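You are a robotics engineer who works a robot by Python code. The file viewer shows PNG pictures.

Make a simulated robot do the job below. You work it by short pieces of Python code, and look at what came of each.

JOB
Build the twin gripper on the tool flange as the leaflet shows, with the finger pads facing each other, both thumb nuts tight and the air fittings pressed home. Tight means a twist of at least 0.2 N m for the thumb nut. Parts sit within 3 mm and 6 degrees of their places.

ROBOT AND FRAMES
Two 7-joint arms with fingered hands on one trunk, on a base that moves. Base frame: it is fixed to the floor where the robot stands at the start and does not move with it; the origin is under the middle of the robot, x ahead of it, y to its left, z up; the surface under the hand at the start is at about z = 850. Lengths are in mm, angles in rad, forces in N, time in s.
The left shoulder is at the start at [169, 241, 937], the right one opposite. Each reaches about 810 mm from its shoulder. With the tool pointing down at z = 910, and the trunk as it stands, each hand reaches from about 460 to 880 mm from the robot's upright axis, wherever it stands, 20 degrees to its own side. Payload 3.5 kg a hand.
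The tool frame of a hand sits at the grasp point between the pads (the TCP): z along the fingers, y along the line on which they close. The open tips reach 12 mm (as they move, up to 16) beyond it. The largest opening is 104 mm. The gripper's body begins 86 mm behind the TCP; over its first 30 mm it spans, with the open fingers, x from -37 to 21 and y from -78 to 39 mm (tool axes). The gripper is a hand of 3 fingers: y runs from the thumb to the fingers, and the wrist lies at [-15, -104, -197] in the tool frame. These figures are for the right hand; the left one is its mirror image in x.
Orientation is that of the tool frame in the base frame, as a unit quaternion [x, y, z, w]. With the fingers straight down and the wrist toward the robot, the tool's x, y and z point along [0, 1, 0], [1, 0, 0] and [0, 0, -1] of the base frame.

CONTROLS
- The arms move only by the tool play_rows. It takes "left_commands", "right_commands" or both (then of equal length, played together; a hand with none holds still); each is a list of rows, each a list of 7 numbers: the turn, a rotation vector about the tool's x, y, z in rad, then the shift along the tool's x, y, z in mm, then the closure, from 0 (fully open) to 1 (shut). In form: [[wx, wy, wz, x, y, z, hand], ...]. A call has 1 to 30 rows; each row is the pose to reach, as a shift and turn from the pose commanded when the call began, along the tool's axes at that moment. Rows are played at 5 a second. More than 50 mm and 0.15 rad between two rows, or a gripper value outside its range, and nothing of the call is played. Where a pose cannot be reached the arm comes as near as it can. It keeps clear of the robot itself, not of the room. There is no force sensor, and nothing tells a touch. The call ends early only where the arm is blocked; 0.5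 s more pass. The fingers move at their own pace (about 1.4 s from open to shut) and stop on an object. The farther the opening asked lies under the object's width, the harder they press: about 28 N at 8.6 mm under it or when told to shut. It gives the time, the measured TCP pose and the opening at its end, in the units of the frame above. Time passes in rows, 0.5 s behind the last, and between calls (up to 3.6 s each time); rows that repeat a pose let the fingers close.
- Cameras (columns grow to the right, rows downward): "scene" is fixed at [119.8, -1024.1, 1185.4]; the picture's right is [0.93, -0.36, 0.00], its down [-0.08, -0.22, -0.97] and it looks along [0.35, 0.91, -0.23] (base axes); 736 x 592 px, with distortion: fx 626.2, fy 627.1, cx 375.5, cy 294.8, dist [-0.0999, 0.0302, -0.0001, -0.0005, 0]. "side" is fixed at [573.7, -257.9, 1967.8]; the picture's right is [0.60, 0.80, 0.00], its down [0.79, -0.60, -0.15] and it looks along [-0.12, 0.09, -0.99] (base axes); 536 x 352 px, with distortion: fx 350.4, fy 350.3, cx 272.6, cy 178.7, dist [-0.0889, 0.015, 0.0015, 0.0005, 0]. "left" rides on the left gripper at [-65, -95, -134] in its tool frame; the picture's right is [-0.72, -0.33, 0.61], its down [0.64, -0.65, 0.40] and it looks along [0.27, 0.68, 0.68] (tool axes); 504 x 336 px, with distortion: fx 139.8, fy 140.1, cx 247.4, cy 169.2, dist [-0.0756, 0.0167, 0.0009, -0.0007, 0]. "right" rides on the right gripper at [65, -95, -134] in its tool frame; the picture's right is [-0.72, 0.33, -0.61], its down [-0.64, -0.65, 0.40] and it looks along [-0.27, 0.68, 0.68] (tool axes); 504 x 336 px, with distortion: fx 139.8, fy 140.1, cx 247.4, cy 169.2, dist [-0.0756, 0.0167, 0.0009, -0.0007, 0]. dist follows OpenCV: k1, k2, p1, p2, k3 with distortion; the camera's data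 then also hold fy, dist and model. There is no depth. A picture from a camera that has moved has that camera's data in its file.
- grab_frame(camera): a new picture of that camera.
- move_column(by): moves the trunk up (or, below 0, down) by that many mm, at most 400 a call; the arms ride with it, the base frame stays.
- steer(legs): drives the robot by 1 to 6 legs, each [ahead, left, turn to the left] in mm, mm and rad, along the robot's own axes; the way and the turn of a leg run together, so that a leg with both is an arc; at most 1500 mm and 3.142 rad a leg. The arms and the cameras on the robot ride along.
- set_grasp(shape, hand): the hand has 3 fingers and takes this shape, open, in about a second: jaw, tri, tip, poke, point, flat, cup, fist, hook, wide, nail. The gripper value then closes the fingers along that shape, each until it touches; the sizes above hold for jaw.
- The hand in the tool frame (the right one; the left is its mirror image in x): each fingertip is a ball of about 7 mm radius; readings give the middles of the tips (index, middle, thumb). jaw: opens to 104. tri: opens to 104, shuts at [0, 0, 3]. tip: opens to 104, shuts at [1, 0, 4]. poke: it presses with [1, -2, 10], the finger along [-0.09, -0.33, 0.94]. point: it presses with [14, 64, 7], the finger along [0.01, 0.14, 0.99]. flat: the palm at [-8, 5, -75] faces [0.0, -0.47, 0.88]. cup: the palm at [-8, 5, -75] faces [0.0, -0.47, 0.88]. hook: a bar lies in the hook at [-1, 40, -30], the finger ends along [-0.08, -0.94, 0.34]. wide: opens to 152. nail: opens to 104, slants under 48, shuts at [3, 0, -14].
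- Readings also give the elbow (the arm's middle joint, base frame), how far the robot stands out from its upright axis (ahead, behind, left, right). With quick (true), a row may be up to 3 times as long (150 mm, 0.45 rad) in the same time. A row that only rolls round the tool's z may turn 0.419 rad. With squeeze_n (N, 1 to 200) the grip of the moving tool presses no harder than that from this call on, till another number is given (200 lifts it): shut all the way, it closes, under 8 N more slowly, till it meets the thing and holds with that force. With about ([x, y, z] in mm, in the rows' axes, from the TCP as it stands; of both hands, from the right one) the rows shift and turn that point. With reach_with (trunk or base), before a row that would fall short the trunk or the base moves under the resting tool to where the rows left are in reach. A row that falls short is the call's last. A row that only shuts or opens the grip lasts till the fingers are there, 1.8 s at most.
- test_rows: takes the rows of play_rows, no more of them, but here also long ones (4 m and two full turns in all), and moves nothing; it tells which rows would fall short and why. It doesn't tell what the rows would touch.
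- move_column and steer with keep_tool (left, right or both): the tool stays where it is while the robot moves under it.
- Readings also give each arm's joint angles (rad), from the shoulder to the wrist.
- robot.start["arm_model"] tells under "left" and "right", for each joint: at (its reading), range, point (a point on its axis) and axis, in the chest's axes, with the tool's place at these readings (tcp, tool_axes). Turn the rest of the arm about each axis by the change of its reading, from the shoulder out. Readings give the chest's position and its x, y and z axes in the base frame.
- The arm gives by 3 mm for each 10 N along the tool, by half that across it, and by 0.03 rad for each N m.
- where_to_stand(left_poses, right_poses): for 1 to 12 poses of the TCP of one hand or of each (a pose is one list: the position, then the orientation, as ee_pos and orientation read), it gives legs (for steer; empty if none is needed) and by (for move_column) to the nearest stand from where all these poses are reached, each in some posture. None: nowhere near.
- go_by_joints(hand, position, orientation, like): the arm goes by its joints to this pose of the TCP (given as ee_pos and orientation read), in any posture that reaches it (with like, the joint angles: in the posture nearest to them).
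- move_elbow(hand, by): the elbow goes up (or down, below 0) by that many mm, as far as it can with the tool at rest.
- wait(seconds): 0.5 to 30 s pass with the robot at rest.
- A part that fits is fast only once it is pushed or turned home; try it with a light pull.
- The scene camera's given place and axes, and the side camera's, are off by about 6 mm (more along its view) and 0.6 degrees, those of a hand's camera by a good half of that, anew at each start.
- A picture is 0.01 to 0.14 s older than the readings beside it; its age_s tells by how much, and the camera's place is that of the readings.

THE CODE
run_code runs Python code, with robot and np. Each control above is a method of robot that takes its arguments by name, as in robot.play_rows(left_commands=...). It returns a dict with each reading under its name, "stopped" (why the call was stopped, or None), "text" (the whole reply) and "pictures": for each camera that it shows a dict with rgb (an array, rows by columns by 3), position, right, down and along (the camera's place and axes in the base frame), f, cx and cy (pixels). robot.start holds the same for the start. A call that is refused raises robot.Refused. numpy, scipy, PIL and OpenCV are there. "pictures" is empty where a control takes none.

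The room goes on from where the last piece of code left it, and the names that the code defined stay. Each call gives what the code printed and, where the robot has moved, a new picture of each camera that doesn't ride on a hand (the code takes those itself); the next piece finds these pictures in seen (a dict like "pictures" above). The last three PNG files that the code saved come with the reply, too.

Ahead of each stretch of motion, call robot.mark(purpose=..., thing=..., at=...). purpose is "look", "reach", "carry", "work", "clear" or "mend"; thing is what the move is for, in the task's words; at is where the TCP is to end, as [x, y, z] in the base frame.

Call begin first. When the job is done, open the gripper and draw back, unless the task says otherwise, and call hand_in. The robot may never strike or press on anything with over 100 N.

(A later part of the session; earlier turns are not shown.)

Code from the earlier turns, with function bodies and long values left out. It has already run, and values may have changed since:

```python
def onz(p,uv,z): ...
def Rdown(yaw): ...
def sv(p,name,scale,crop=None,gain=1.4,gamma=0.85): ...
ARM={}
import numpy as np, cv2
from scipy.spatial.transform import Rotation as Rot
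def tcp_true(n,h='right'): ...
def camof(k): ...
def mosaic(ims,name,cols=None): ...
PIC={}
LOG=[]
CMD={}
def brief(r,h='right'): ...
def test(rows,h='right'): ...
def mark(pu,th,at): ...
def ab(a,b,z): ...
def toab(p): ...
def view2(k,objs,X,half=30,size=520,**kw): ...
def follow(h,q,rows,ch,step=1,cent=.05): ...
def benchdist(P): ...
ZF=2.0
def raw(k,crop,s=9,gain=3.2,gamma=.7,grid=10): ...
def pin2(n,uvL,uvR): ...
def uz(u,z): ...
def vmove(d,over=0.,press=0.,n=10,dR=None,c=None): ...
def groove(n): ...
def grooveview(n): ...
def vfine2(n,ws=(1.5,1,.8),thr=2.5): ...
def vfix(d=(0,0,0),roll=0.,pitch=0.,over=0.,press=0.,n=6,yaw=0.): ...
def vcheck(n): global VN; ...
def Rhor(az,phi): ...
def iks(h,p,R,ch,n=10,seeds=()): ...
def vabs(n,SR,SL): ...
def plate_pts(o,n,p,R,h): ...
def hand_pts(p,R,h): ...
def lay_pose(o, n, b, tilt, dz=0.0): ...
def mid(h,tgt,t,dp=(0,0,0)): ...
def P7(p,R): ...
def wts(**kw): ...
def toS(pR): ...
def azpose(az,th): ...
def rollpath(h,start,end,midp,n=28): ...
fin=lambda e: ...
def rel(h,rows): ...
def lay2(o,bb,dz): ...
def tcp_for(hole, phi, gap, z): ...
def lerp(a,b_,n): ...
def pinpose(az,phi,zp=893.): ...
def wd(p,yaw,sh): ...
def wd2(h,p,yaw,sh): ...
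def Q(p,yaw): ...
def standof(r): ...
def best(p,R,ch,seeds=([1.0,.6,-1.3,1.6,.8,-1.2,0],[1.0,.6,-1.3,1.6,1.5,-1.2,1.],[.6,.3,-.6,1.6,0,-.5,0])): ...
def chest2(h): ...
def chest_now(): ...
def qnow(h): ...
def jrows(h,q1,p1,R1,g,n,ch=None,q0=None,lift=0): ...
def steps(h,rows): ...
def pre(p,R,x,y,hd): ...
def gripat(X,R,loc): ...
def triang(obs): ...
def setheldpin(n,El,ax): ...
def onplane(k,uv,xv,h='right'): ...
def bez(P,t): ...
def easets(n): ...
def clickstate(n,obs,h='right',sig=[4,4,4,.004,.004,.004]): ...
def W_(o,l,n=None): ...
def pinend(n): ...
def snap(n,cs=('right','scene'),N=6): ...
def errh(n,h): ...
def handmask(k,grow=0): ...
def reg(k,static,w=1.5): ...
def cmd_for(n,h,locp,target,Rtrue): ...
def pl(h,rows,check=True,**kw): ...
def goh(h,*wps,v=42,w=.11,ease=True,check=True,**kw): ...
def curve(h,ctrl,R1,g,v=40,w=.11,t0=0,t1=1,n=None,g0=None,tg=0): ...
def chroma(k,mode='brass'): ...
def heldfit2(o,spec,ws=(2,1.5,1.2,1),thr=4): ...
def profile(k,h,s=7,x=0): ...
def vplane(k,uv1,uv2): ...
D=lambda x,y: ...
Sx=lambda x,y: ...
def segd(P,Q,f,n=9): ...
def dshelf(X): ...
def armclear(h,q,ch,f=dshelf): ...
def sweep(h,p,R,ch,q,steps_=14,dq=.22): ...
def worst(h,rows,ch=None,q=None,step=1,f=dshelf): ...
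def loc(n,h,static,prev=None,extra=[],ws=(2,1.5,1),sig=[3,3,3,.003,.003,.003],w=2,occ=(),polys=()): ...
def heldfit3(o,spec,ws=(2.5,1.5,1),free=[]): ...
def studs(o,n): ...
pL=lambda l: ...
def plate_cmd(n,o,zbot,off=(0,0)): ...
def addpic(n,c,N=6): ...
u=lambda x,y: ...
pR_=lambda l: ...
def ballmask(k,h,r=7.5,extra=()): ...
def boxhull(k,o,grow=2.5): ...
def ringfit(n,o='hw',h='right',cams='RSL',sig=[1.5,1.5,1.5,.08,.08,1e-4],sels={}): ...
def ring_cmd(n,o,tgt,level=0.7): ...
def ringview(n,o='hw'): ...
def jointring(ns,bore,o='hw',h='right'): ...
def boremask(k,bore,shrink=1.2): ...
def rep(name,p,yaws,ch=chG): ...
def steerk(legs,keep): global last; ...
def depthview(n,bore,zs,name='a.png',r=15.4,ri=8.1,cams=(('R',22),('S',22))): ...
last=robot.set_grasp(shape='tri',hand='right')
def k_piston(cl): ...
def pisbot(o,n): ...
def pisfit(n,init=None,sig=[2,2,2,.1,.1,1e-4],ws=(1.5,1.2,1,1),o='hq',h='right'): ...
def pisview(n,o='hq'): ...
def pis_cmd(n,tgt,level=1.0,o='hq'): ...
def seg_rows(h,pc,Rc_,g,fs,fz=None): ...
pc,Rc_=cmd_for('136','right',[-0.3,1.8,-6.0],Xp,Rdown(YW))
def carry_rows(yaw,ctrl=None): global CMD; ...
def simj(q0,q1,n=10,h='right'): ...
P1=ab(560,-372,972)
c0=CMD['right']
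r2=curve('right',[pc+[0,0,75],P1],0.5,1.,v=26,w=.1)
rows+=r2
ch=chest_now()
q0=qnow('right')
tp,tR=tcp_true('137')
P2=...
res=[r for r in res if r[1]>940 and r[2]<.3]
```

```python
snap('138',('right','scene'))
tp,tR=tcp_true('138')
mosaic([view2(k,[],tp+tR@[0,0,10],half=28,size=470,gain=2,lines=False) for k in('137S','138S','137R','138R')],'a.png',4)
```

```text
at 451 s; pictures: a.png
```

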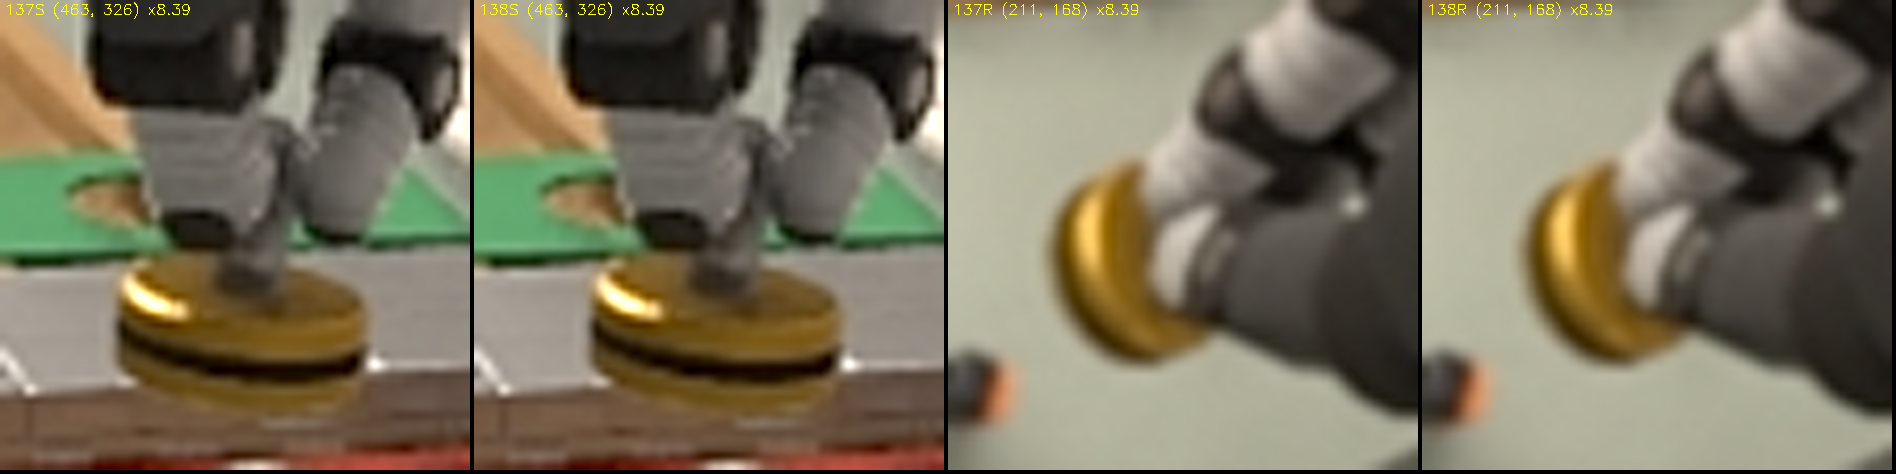

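```python
def gbj(h,p,R,like):
    global last
    last=robot.go_by_joints(hand=h,position=[float(x) for x in p],orientation=[float(x) for x in Rot.from_matrix(R).as_quat()],like=[float(x) for x in like])
    CMD[h]=(np.array(p,float),np.array(R)); brief(last,h); print(last['stopped'])
P2=ab(472,-268,977)
mark('carry','piston',P2)
gbj('right',P2,Rdown(.6),[0.59,1.12,-0.66,2.39,0.97,-1.18,0.4])
snap('139',('right','scene'))
tp,tR=tcp_true('139')
mosaic([view2(k,[],tp+tR@[0,0,10],half=28,size=600,gain=2,lines=False) for k in('139S','139R')],'a.png',2)
```

```text
t=453.6 stop=None pos=[ 403.9 -362.8  978.7] yaw=0.599 tilt=[ 0.003 -0.004] gap=0.1 tips=[[8.2, 1.5, 2.4], [-9.2, 2.8, 2.8], [-0.3, -2.8, 1.7]]
  q=[0.604, 1.107, -0.646, 2.395, 0.976, -1.204, 0.403] elbow=[153.1, -647.7, 1121.7] chest=[67.7, -137.6, 1244.1] base=[27.9, -136.2, -0.054]
  read-cmd=[-0.3 -0.5  1.7] rot=[-0.004 -0.003 -0.001]
None
at 454 s; pictures: scene, side, a.png
```

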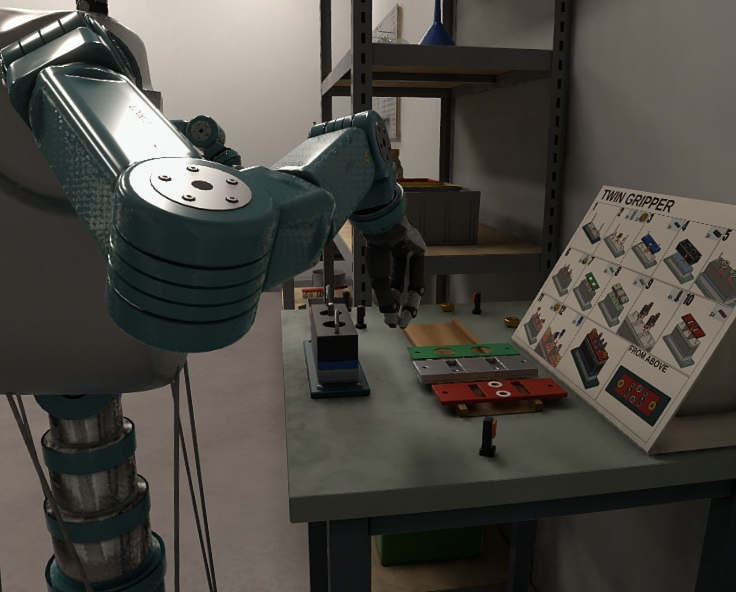

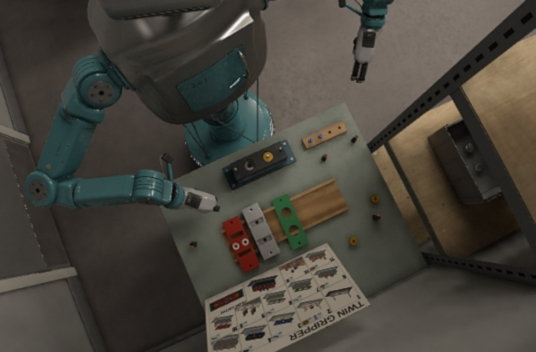

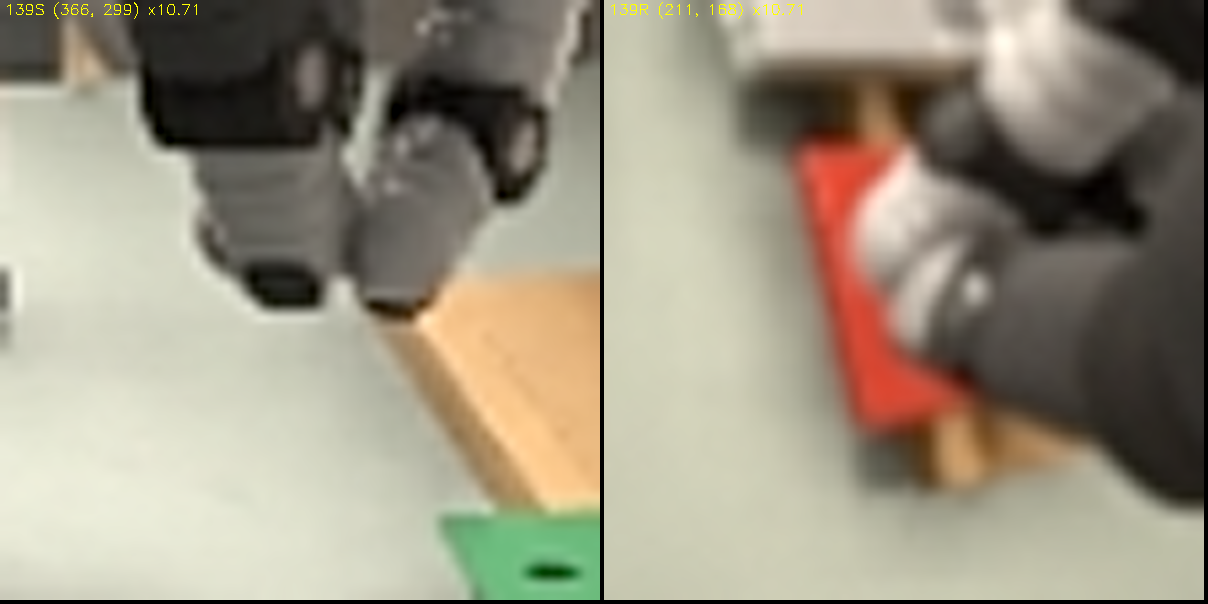

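```python
snap('140',('right','scene','side','left'))
sv(PIC['140D'],'a.png',3.4,gain=2.0); sv(PIC['140R'],'b.png',3.4,gain=1.6); sv(PIC['140S'],'c.png',2.4,gain=2.2)
```

```text
at 454 s; pictures: a.png, b.png, c.png
```

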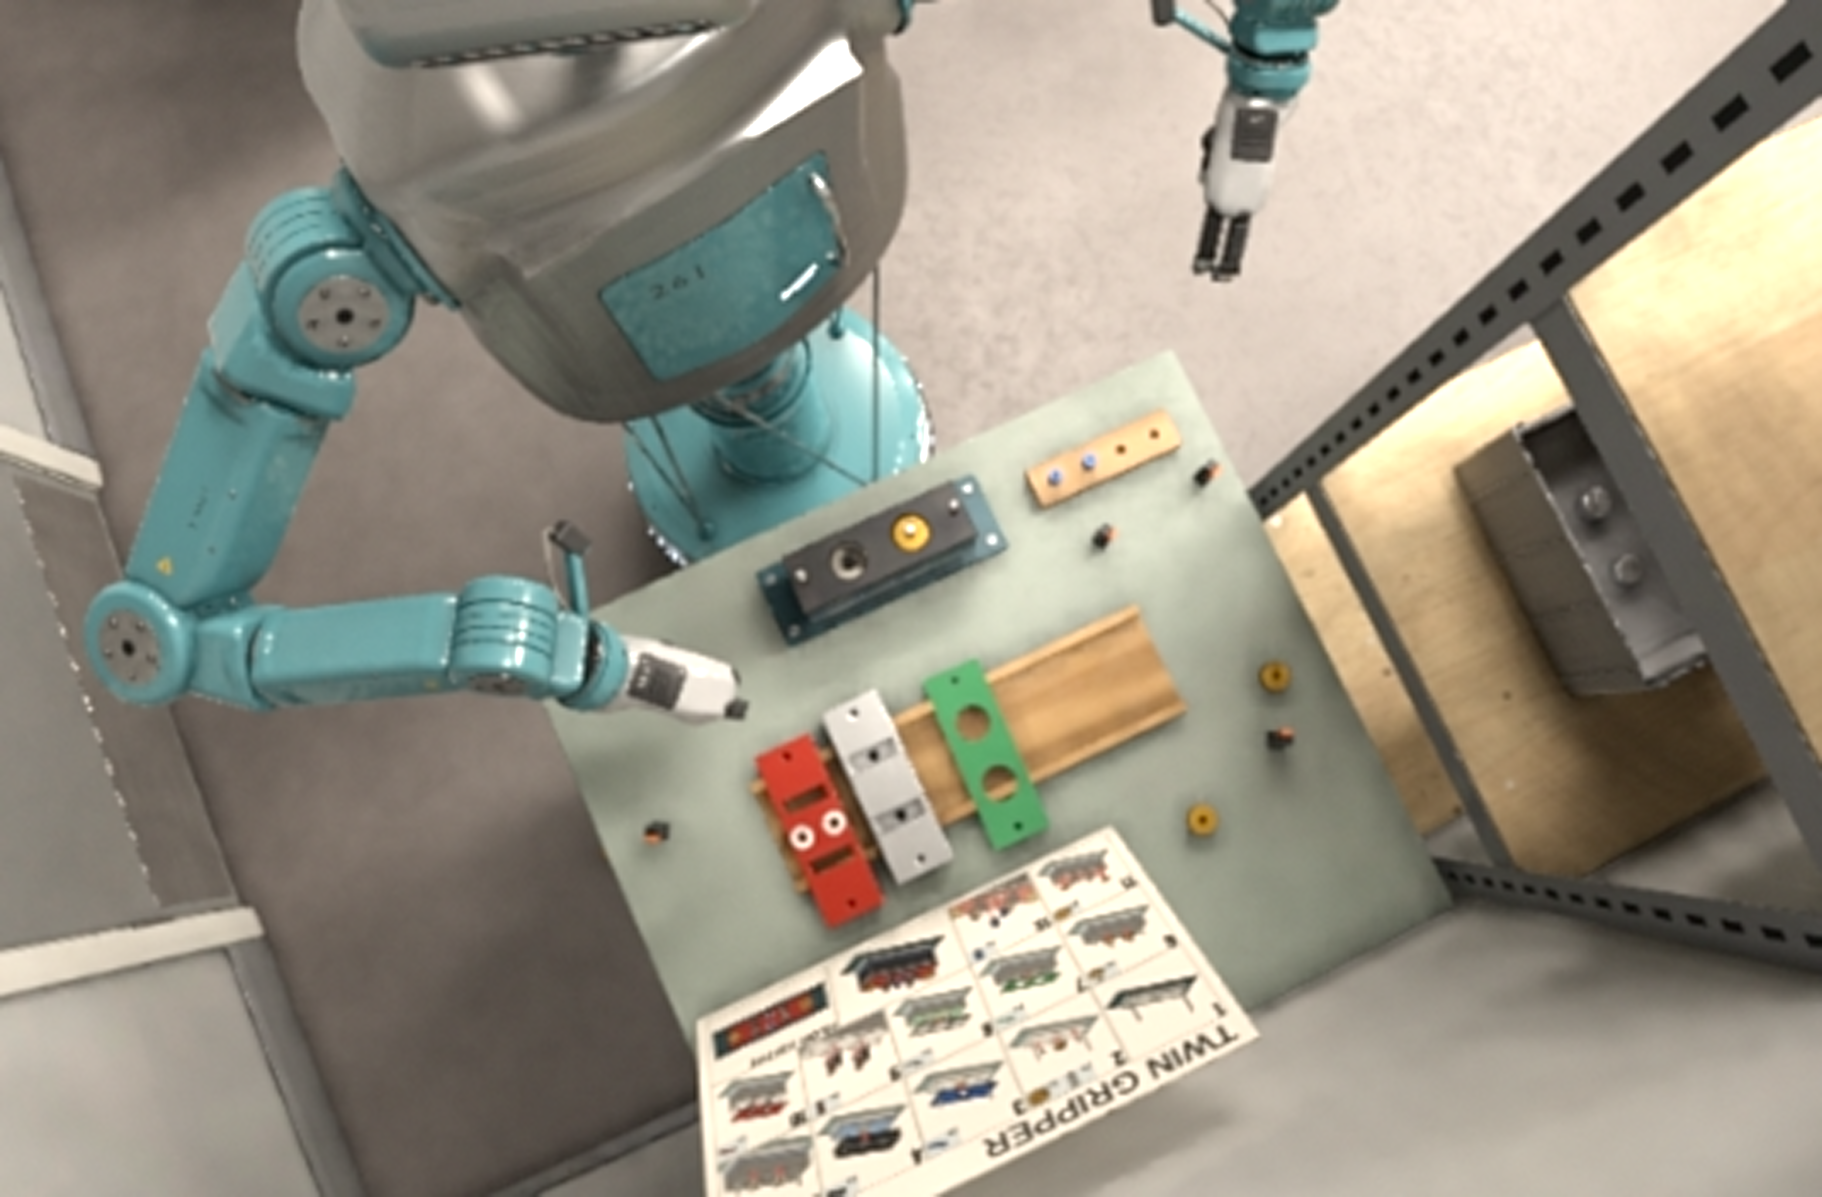

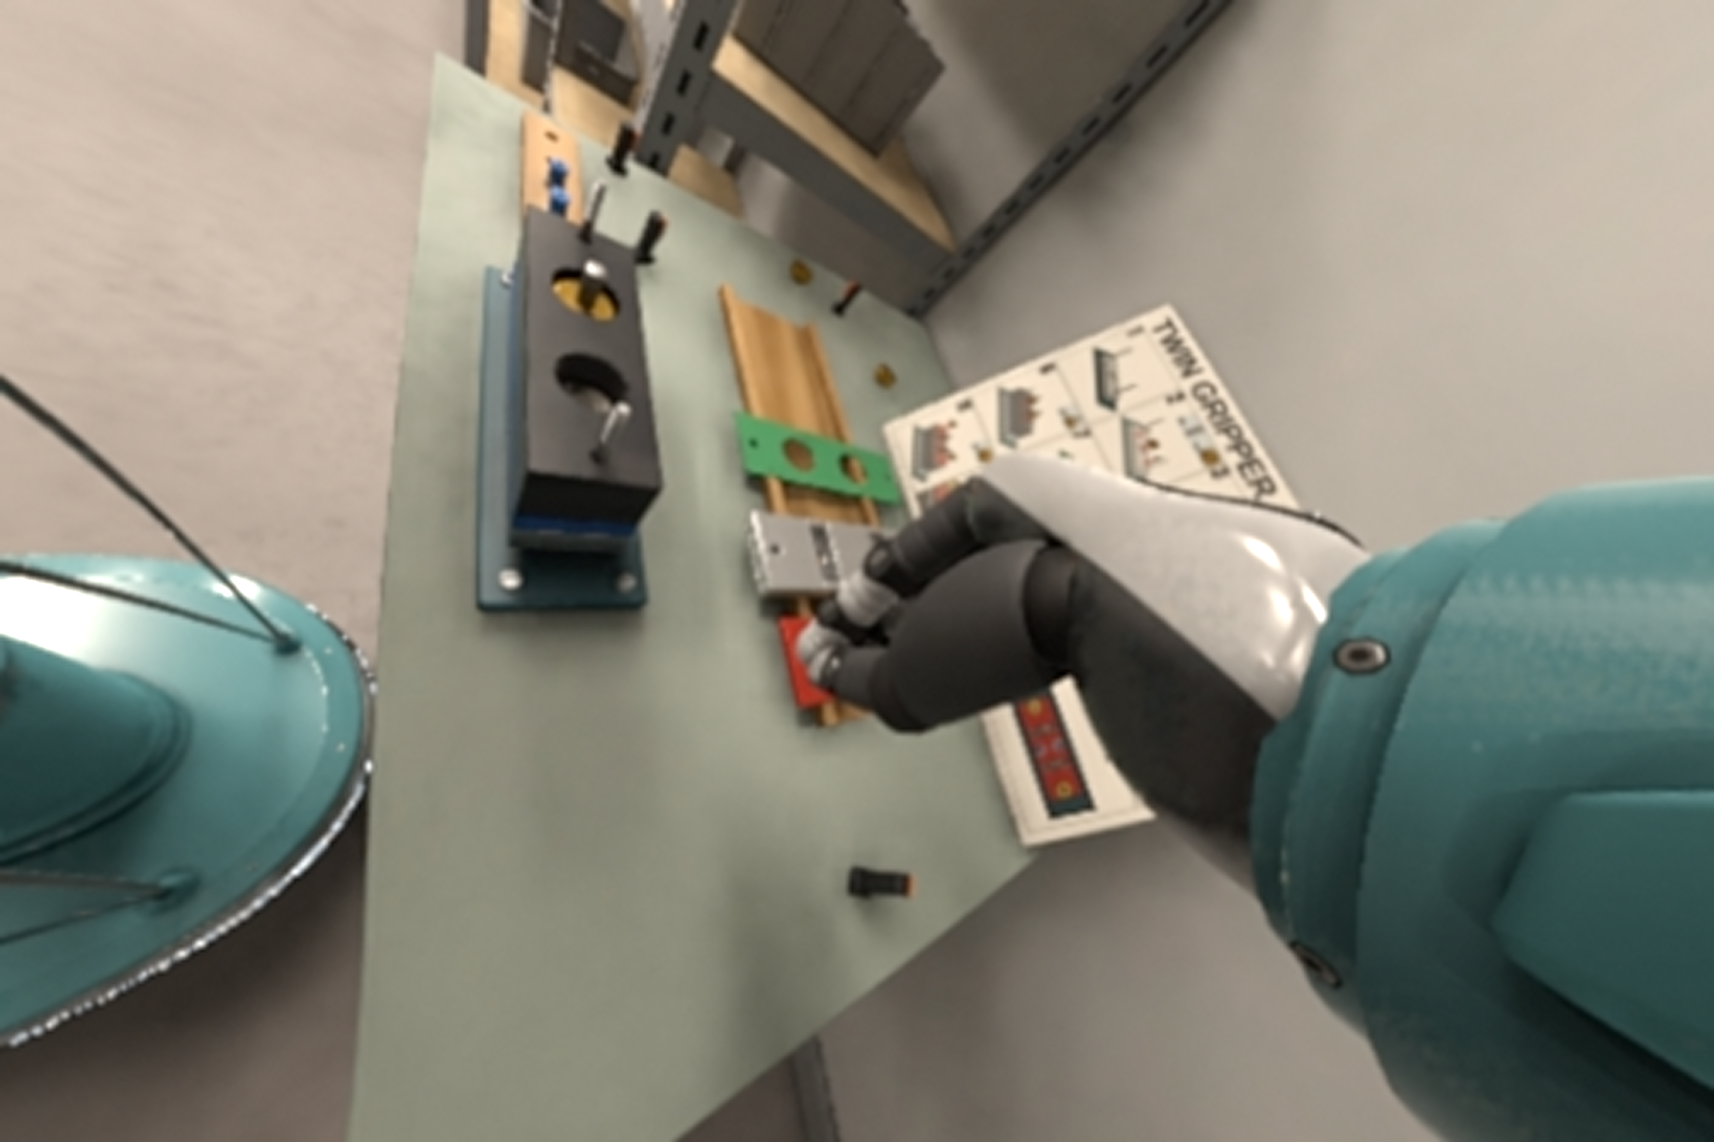

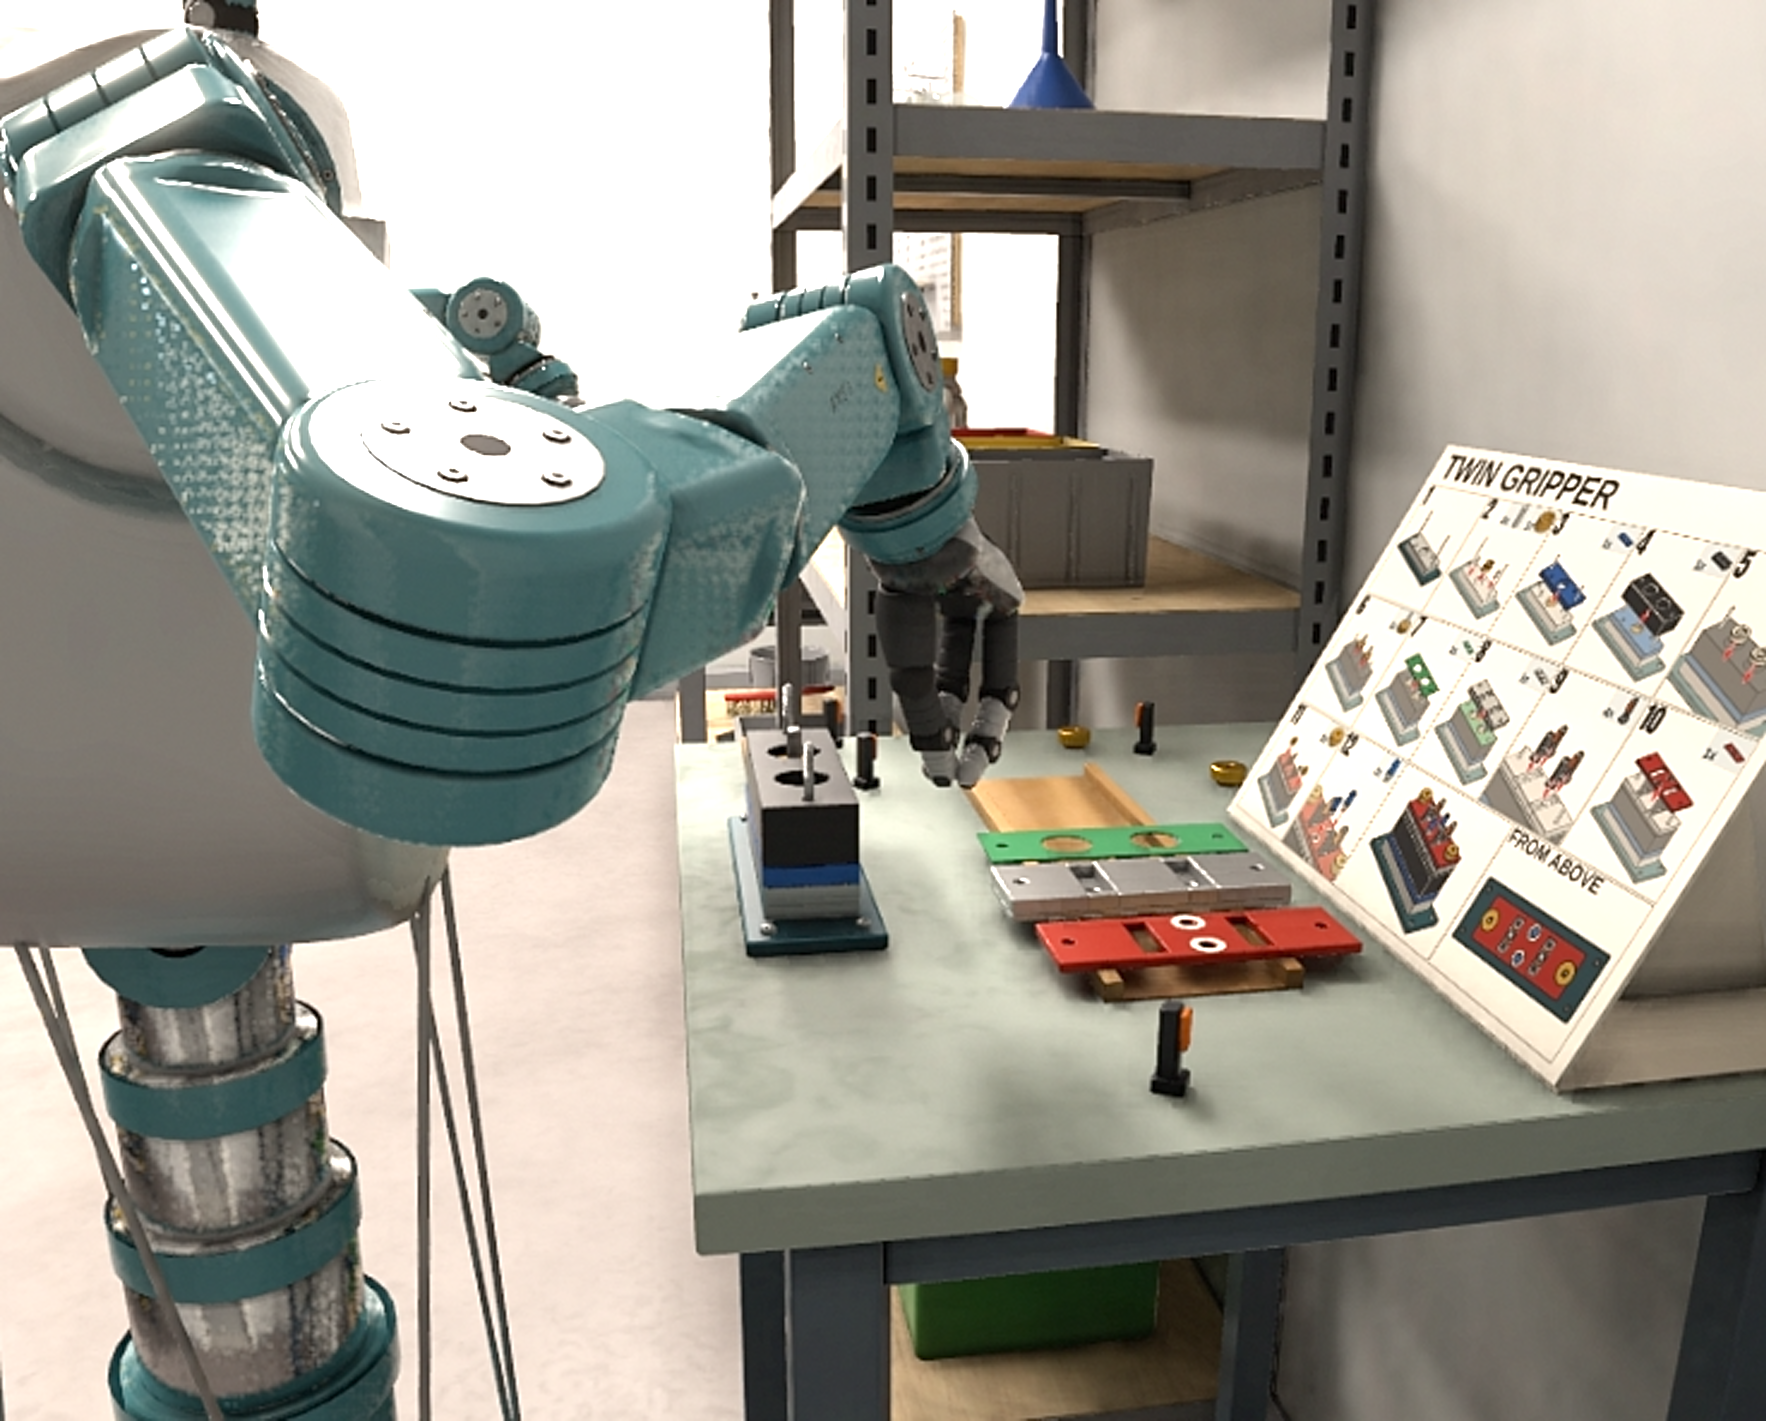

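```python
sv(PIC['140L'],'a.png',3.4,gain=1.8)
a=sv(PIC['140D'],None,5,(0,90,230,352),3.0,.8); b=sv(PIC['135D'],None,5,(0,90,230,352),3.0,.8)
mosaic([a[:,:980],b[:,:980]],'b.png')
sv(PIC['140S'],'c.png',5,(270,490,620,592),3.5,.8)
```

```text
at 454 s; pictures: a.png, b.png, c.png
```

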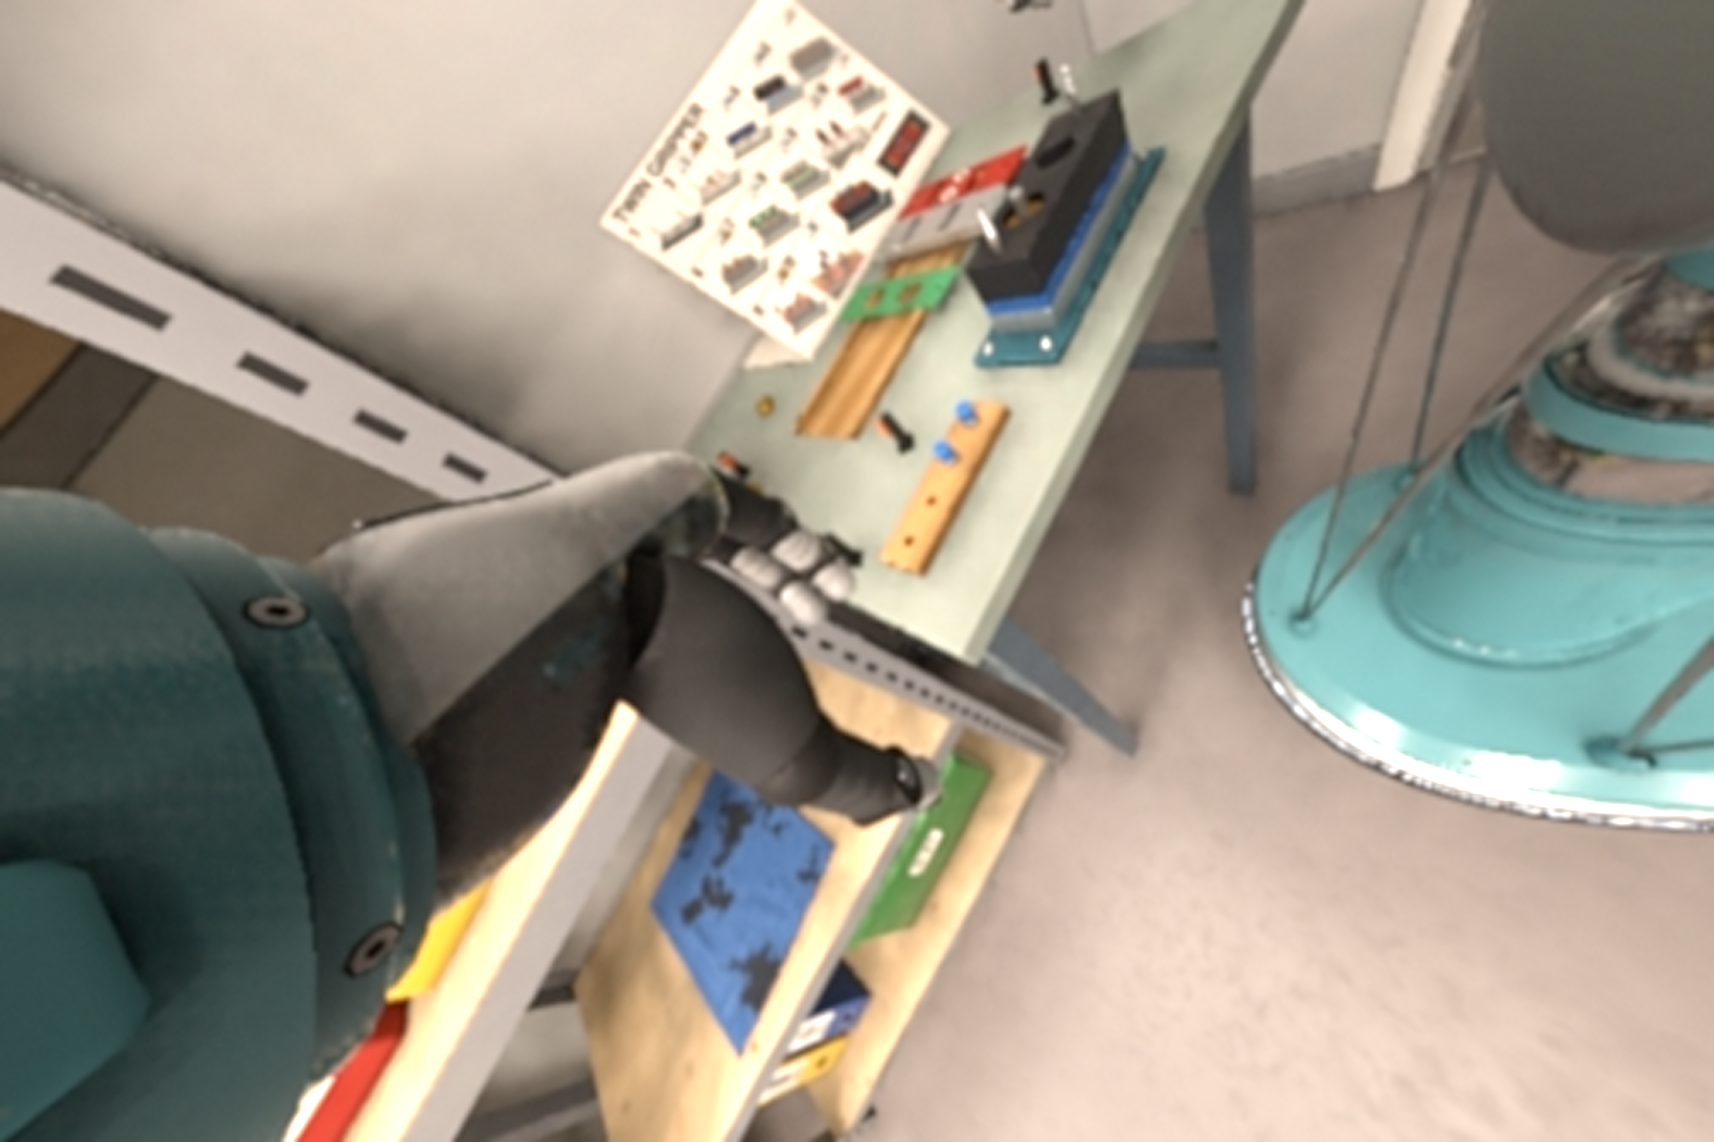

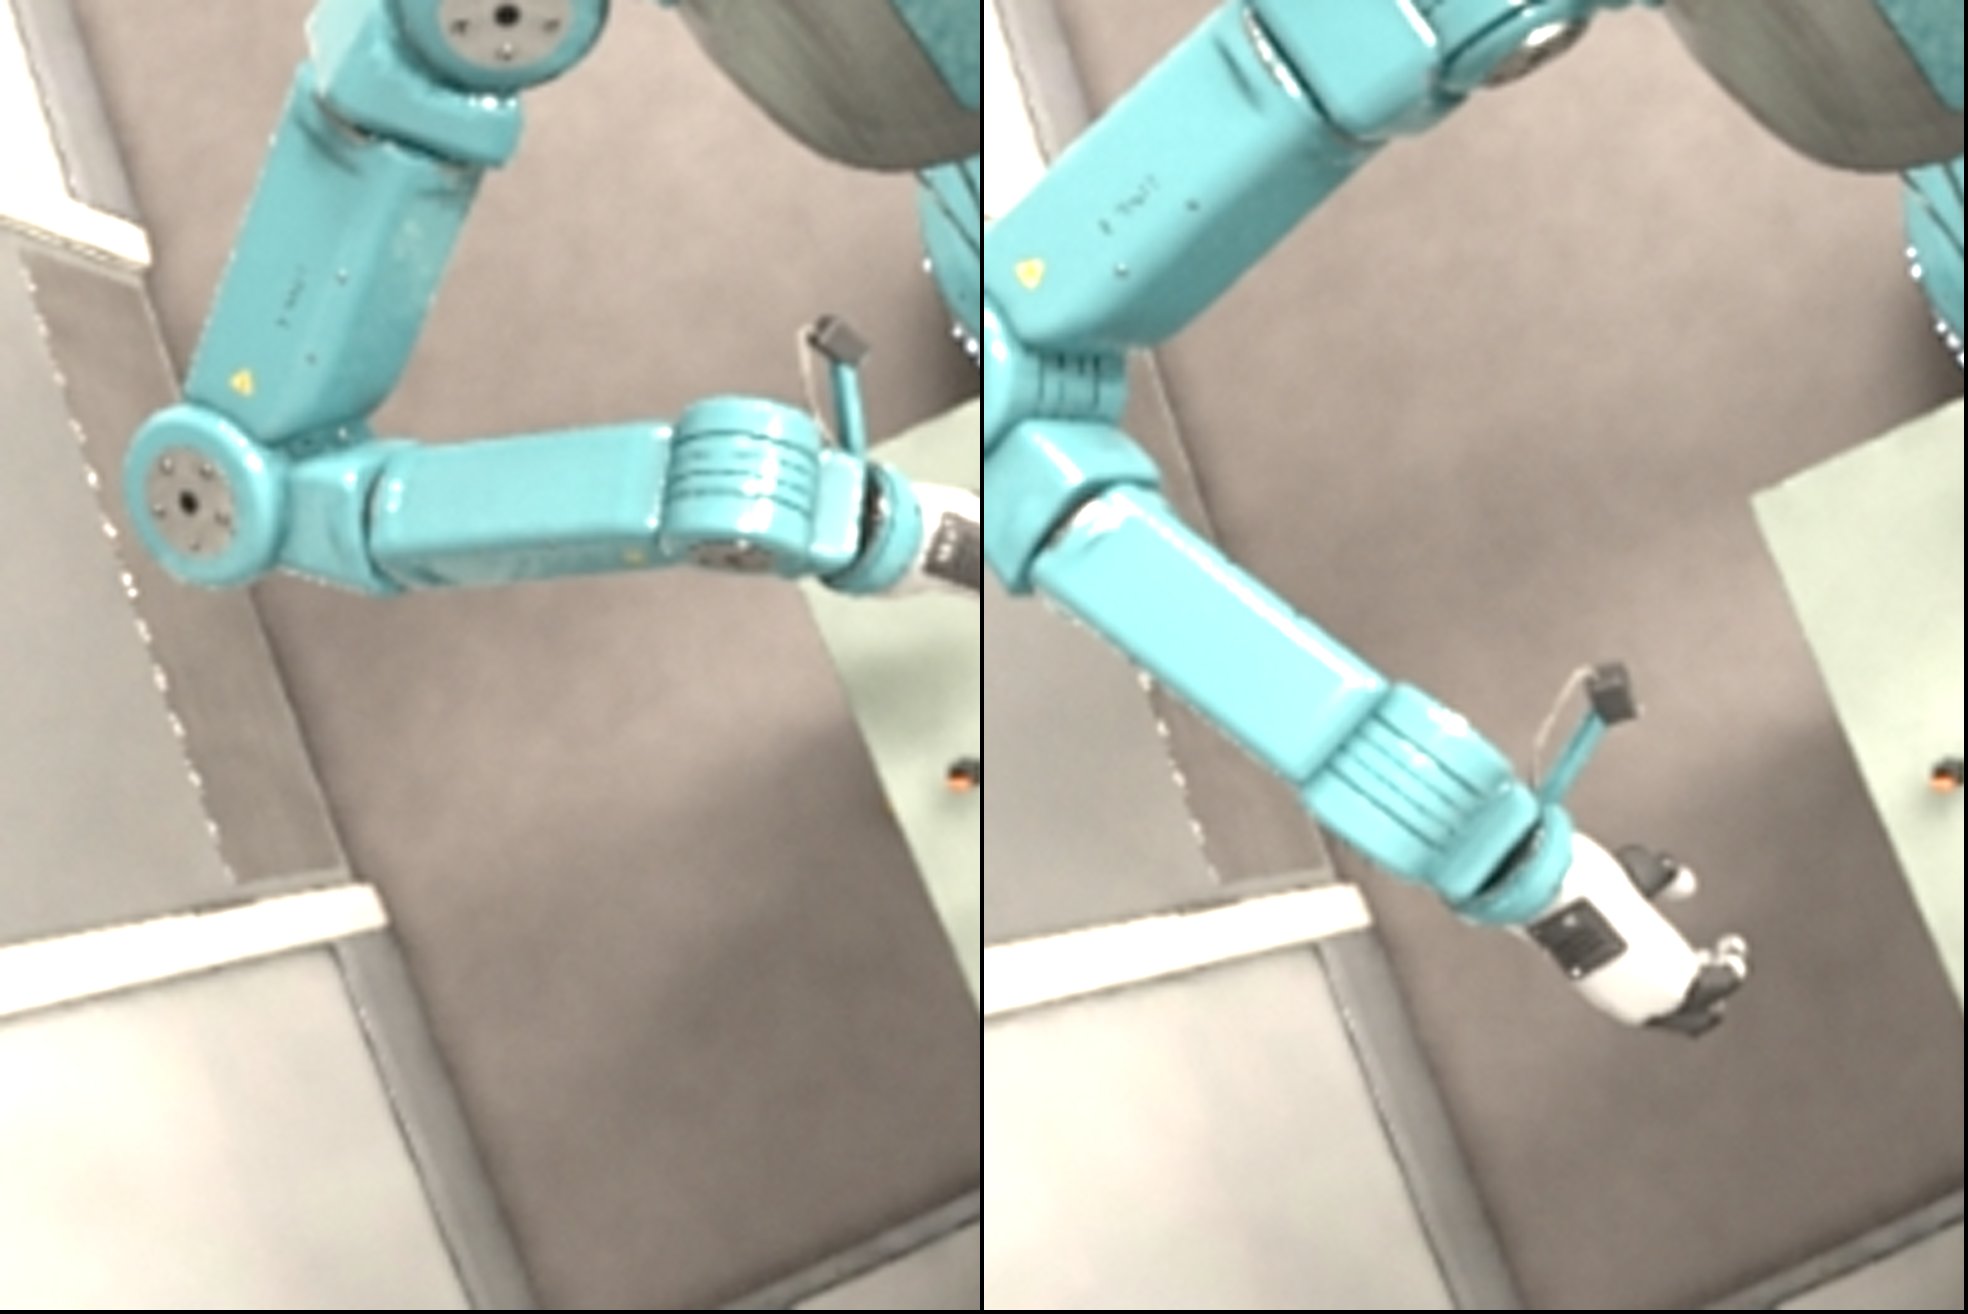

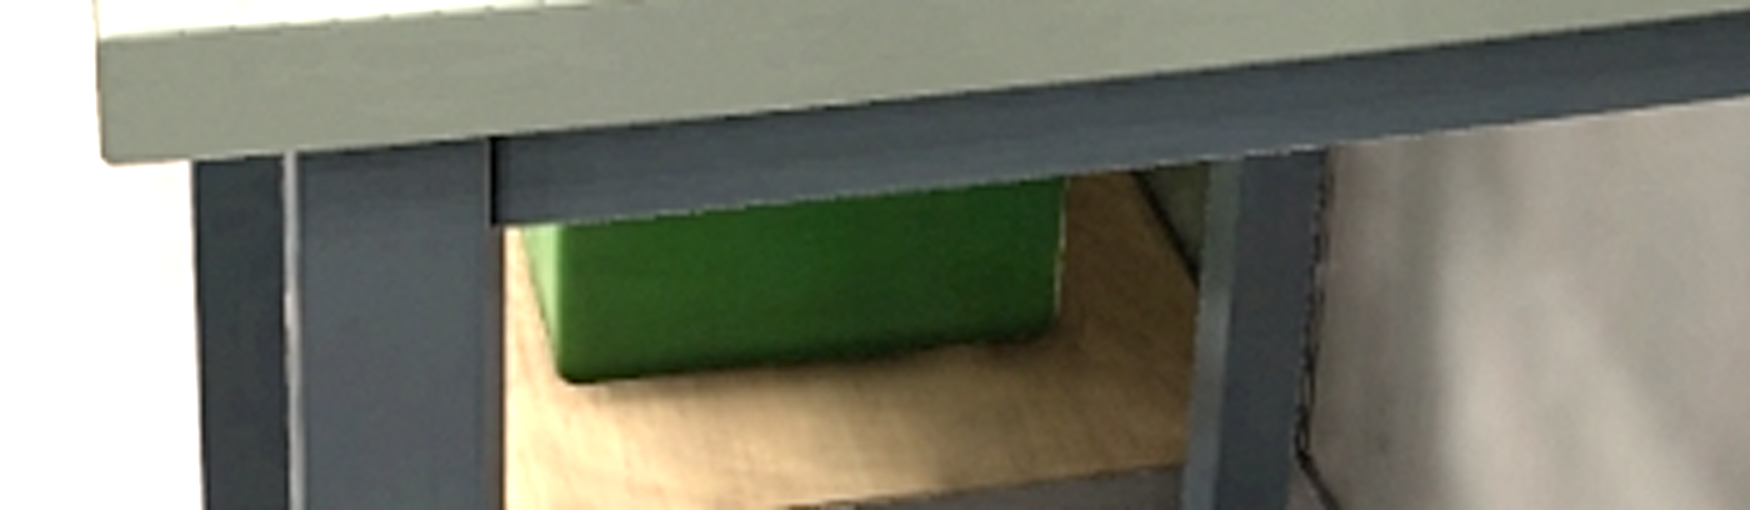

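```python
d=PIC['140D']['f32']-PIC['135D']['f32']; c=d[...,0]*.6+d[...,1]*.4-d[...,2]
sub=c[240:262,168:188]; j=np.unravel_index(sub.argmax(),sub.shape); print(j,sub.max())
cam=camof('140D'); P=onz(cam,np.array([[168+j[1],240+j[0]]],float),8)[0]; print(P,toab(P))
mosaic([raw('140D',(165,238,193,266),30,3.0,.75,5),raw('135D',(165,238,193,266),30,3.0,.75,5)],'a.png')
for c_,r in LOG:
    if min(r['right_ee_pos'][2],r['left_ee_pos'][2])<600: print(r['time'],np.round(r['right_ee_pos']),np.round(r['left_ee_pos']),np.round(r['chest position']),r['robot x, y, heading'],r['trunk travel left (down, up)'],r['right_shape'],r['right_finger_gap'],r['left_finger_gap'])
print('ZF',ZF)
```

```text
(np.int64(11), np.int64(9)) 5.066669
[ 348.503 -764.873    8.   ] [ 503.3 -673.2    8. ]
162.7 [ -62. -220.  536.] [-55.  38. 520.] [-305.  -97. 1208.] [-350.3, -98.8, -0.009] [-301.0, 453.0] tri 0.1 0.0
175.9 [   40. -1108.   152.] [  252. -1036.   131.] [ 103. -957.  905.] [72.2, -791.1, -1.398] [0.0, 754.0] tri 0.1 0.0
177.4 [   46. -1106.   141.] [  249. -1040.   117.] [ 103. -957.  906.] [72.2, -791.1, -1.398] [0.0, 754.0] tri 0.1 0.0
179.4 [   46. -1106.   141.] [  235. -1045.   116.] [ 103. -957.  906.] [72.2, -791.1, -1.398] [0.0, 754.0] tri 0.1 0.0
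182.6 [   54. -1103.   169.] [  225. -1047.   142.] [ 103. -957.  907.] [72.2, -791.1, -1.398] [0.0, 754.0] tri 0.1 0.0
185.2 [   58. -1103.   255.] [  220. -1048.   226.] [ 103. -957.  907.] [72.2, -791.1, -1.398] [0.0, 754.0] tri 0.1 0.0
187.8 [   62. -1110.   315.] [  223. -1054.   287.] [ 102. -958.  906.] [72.2, -791.1, -1.398] [0.0, 754.0] tri 0.1 0.0
191.3 [   64. -1114.   438.] [  224. -1057.   405.] [  92. -903. 1026.] [72.2, -791.1, -1.398] [-120.0, 634.0] tri 0.1 0.0
ZF 2.0
at 454 s; pictures: a.png
```

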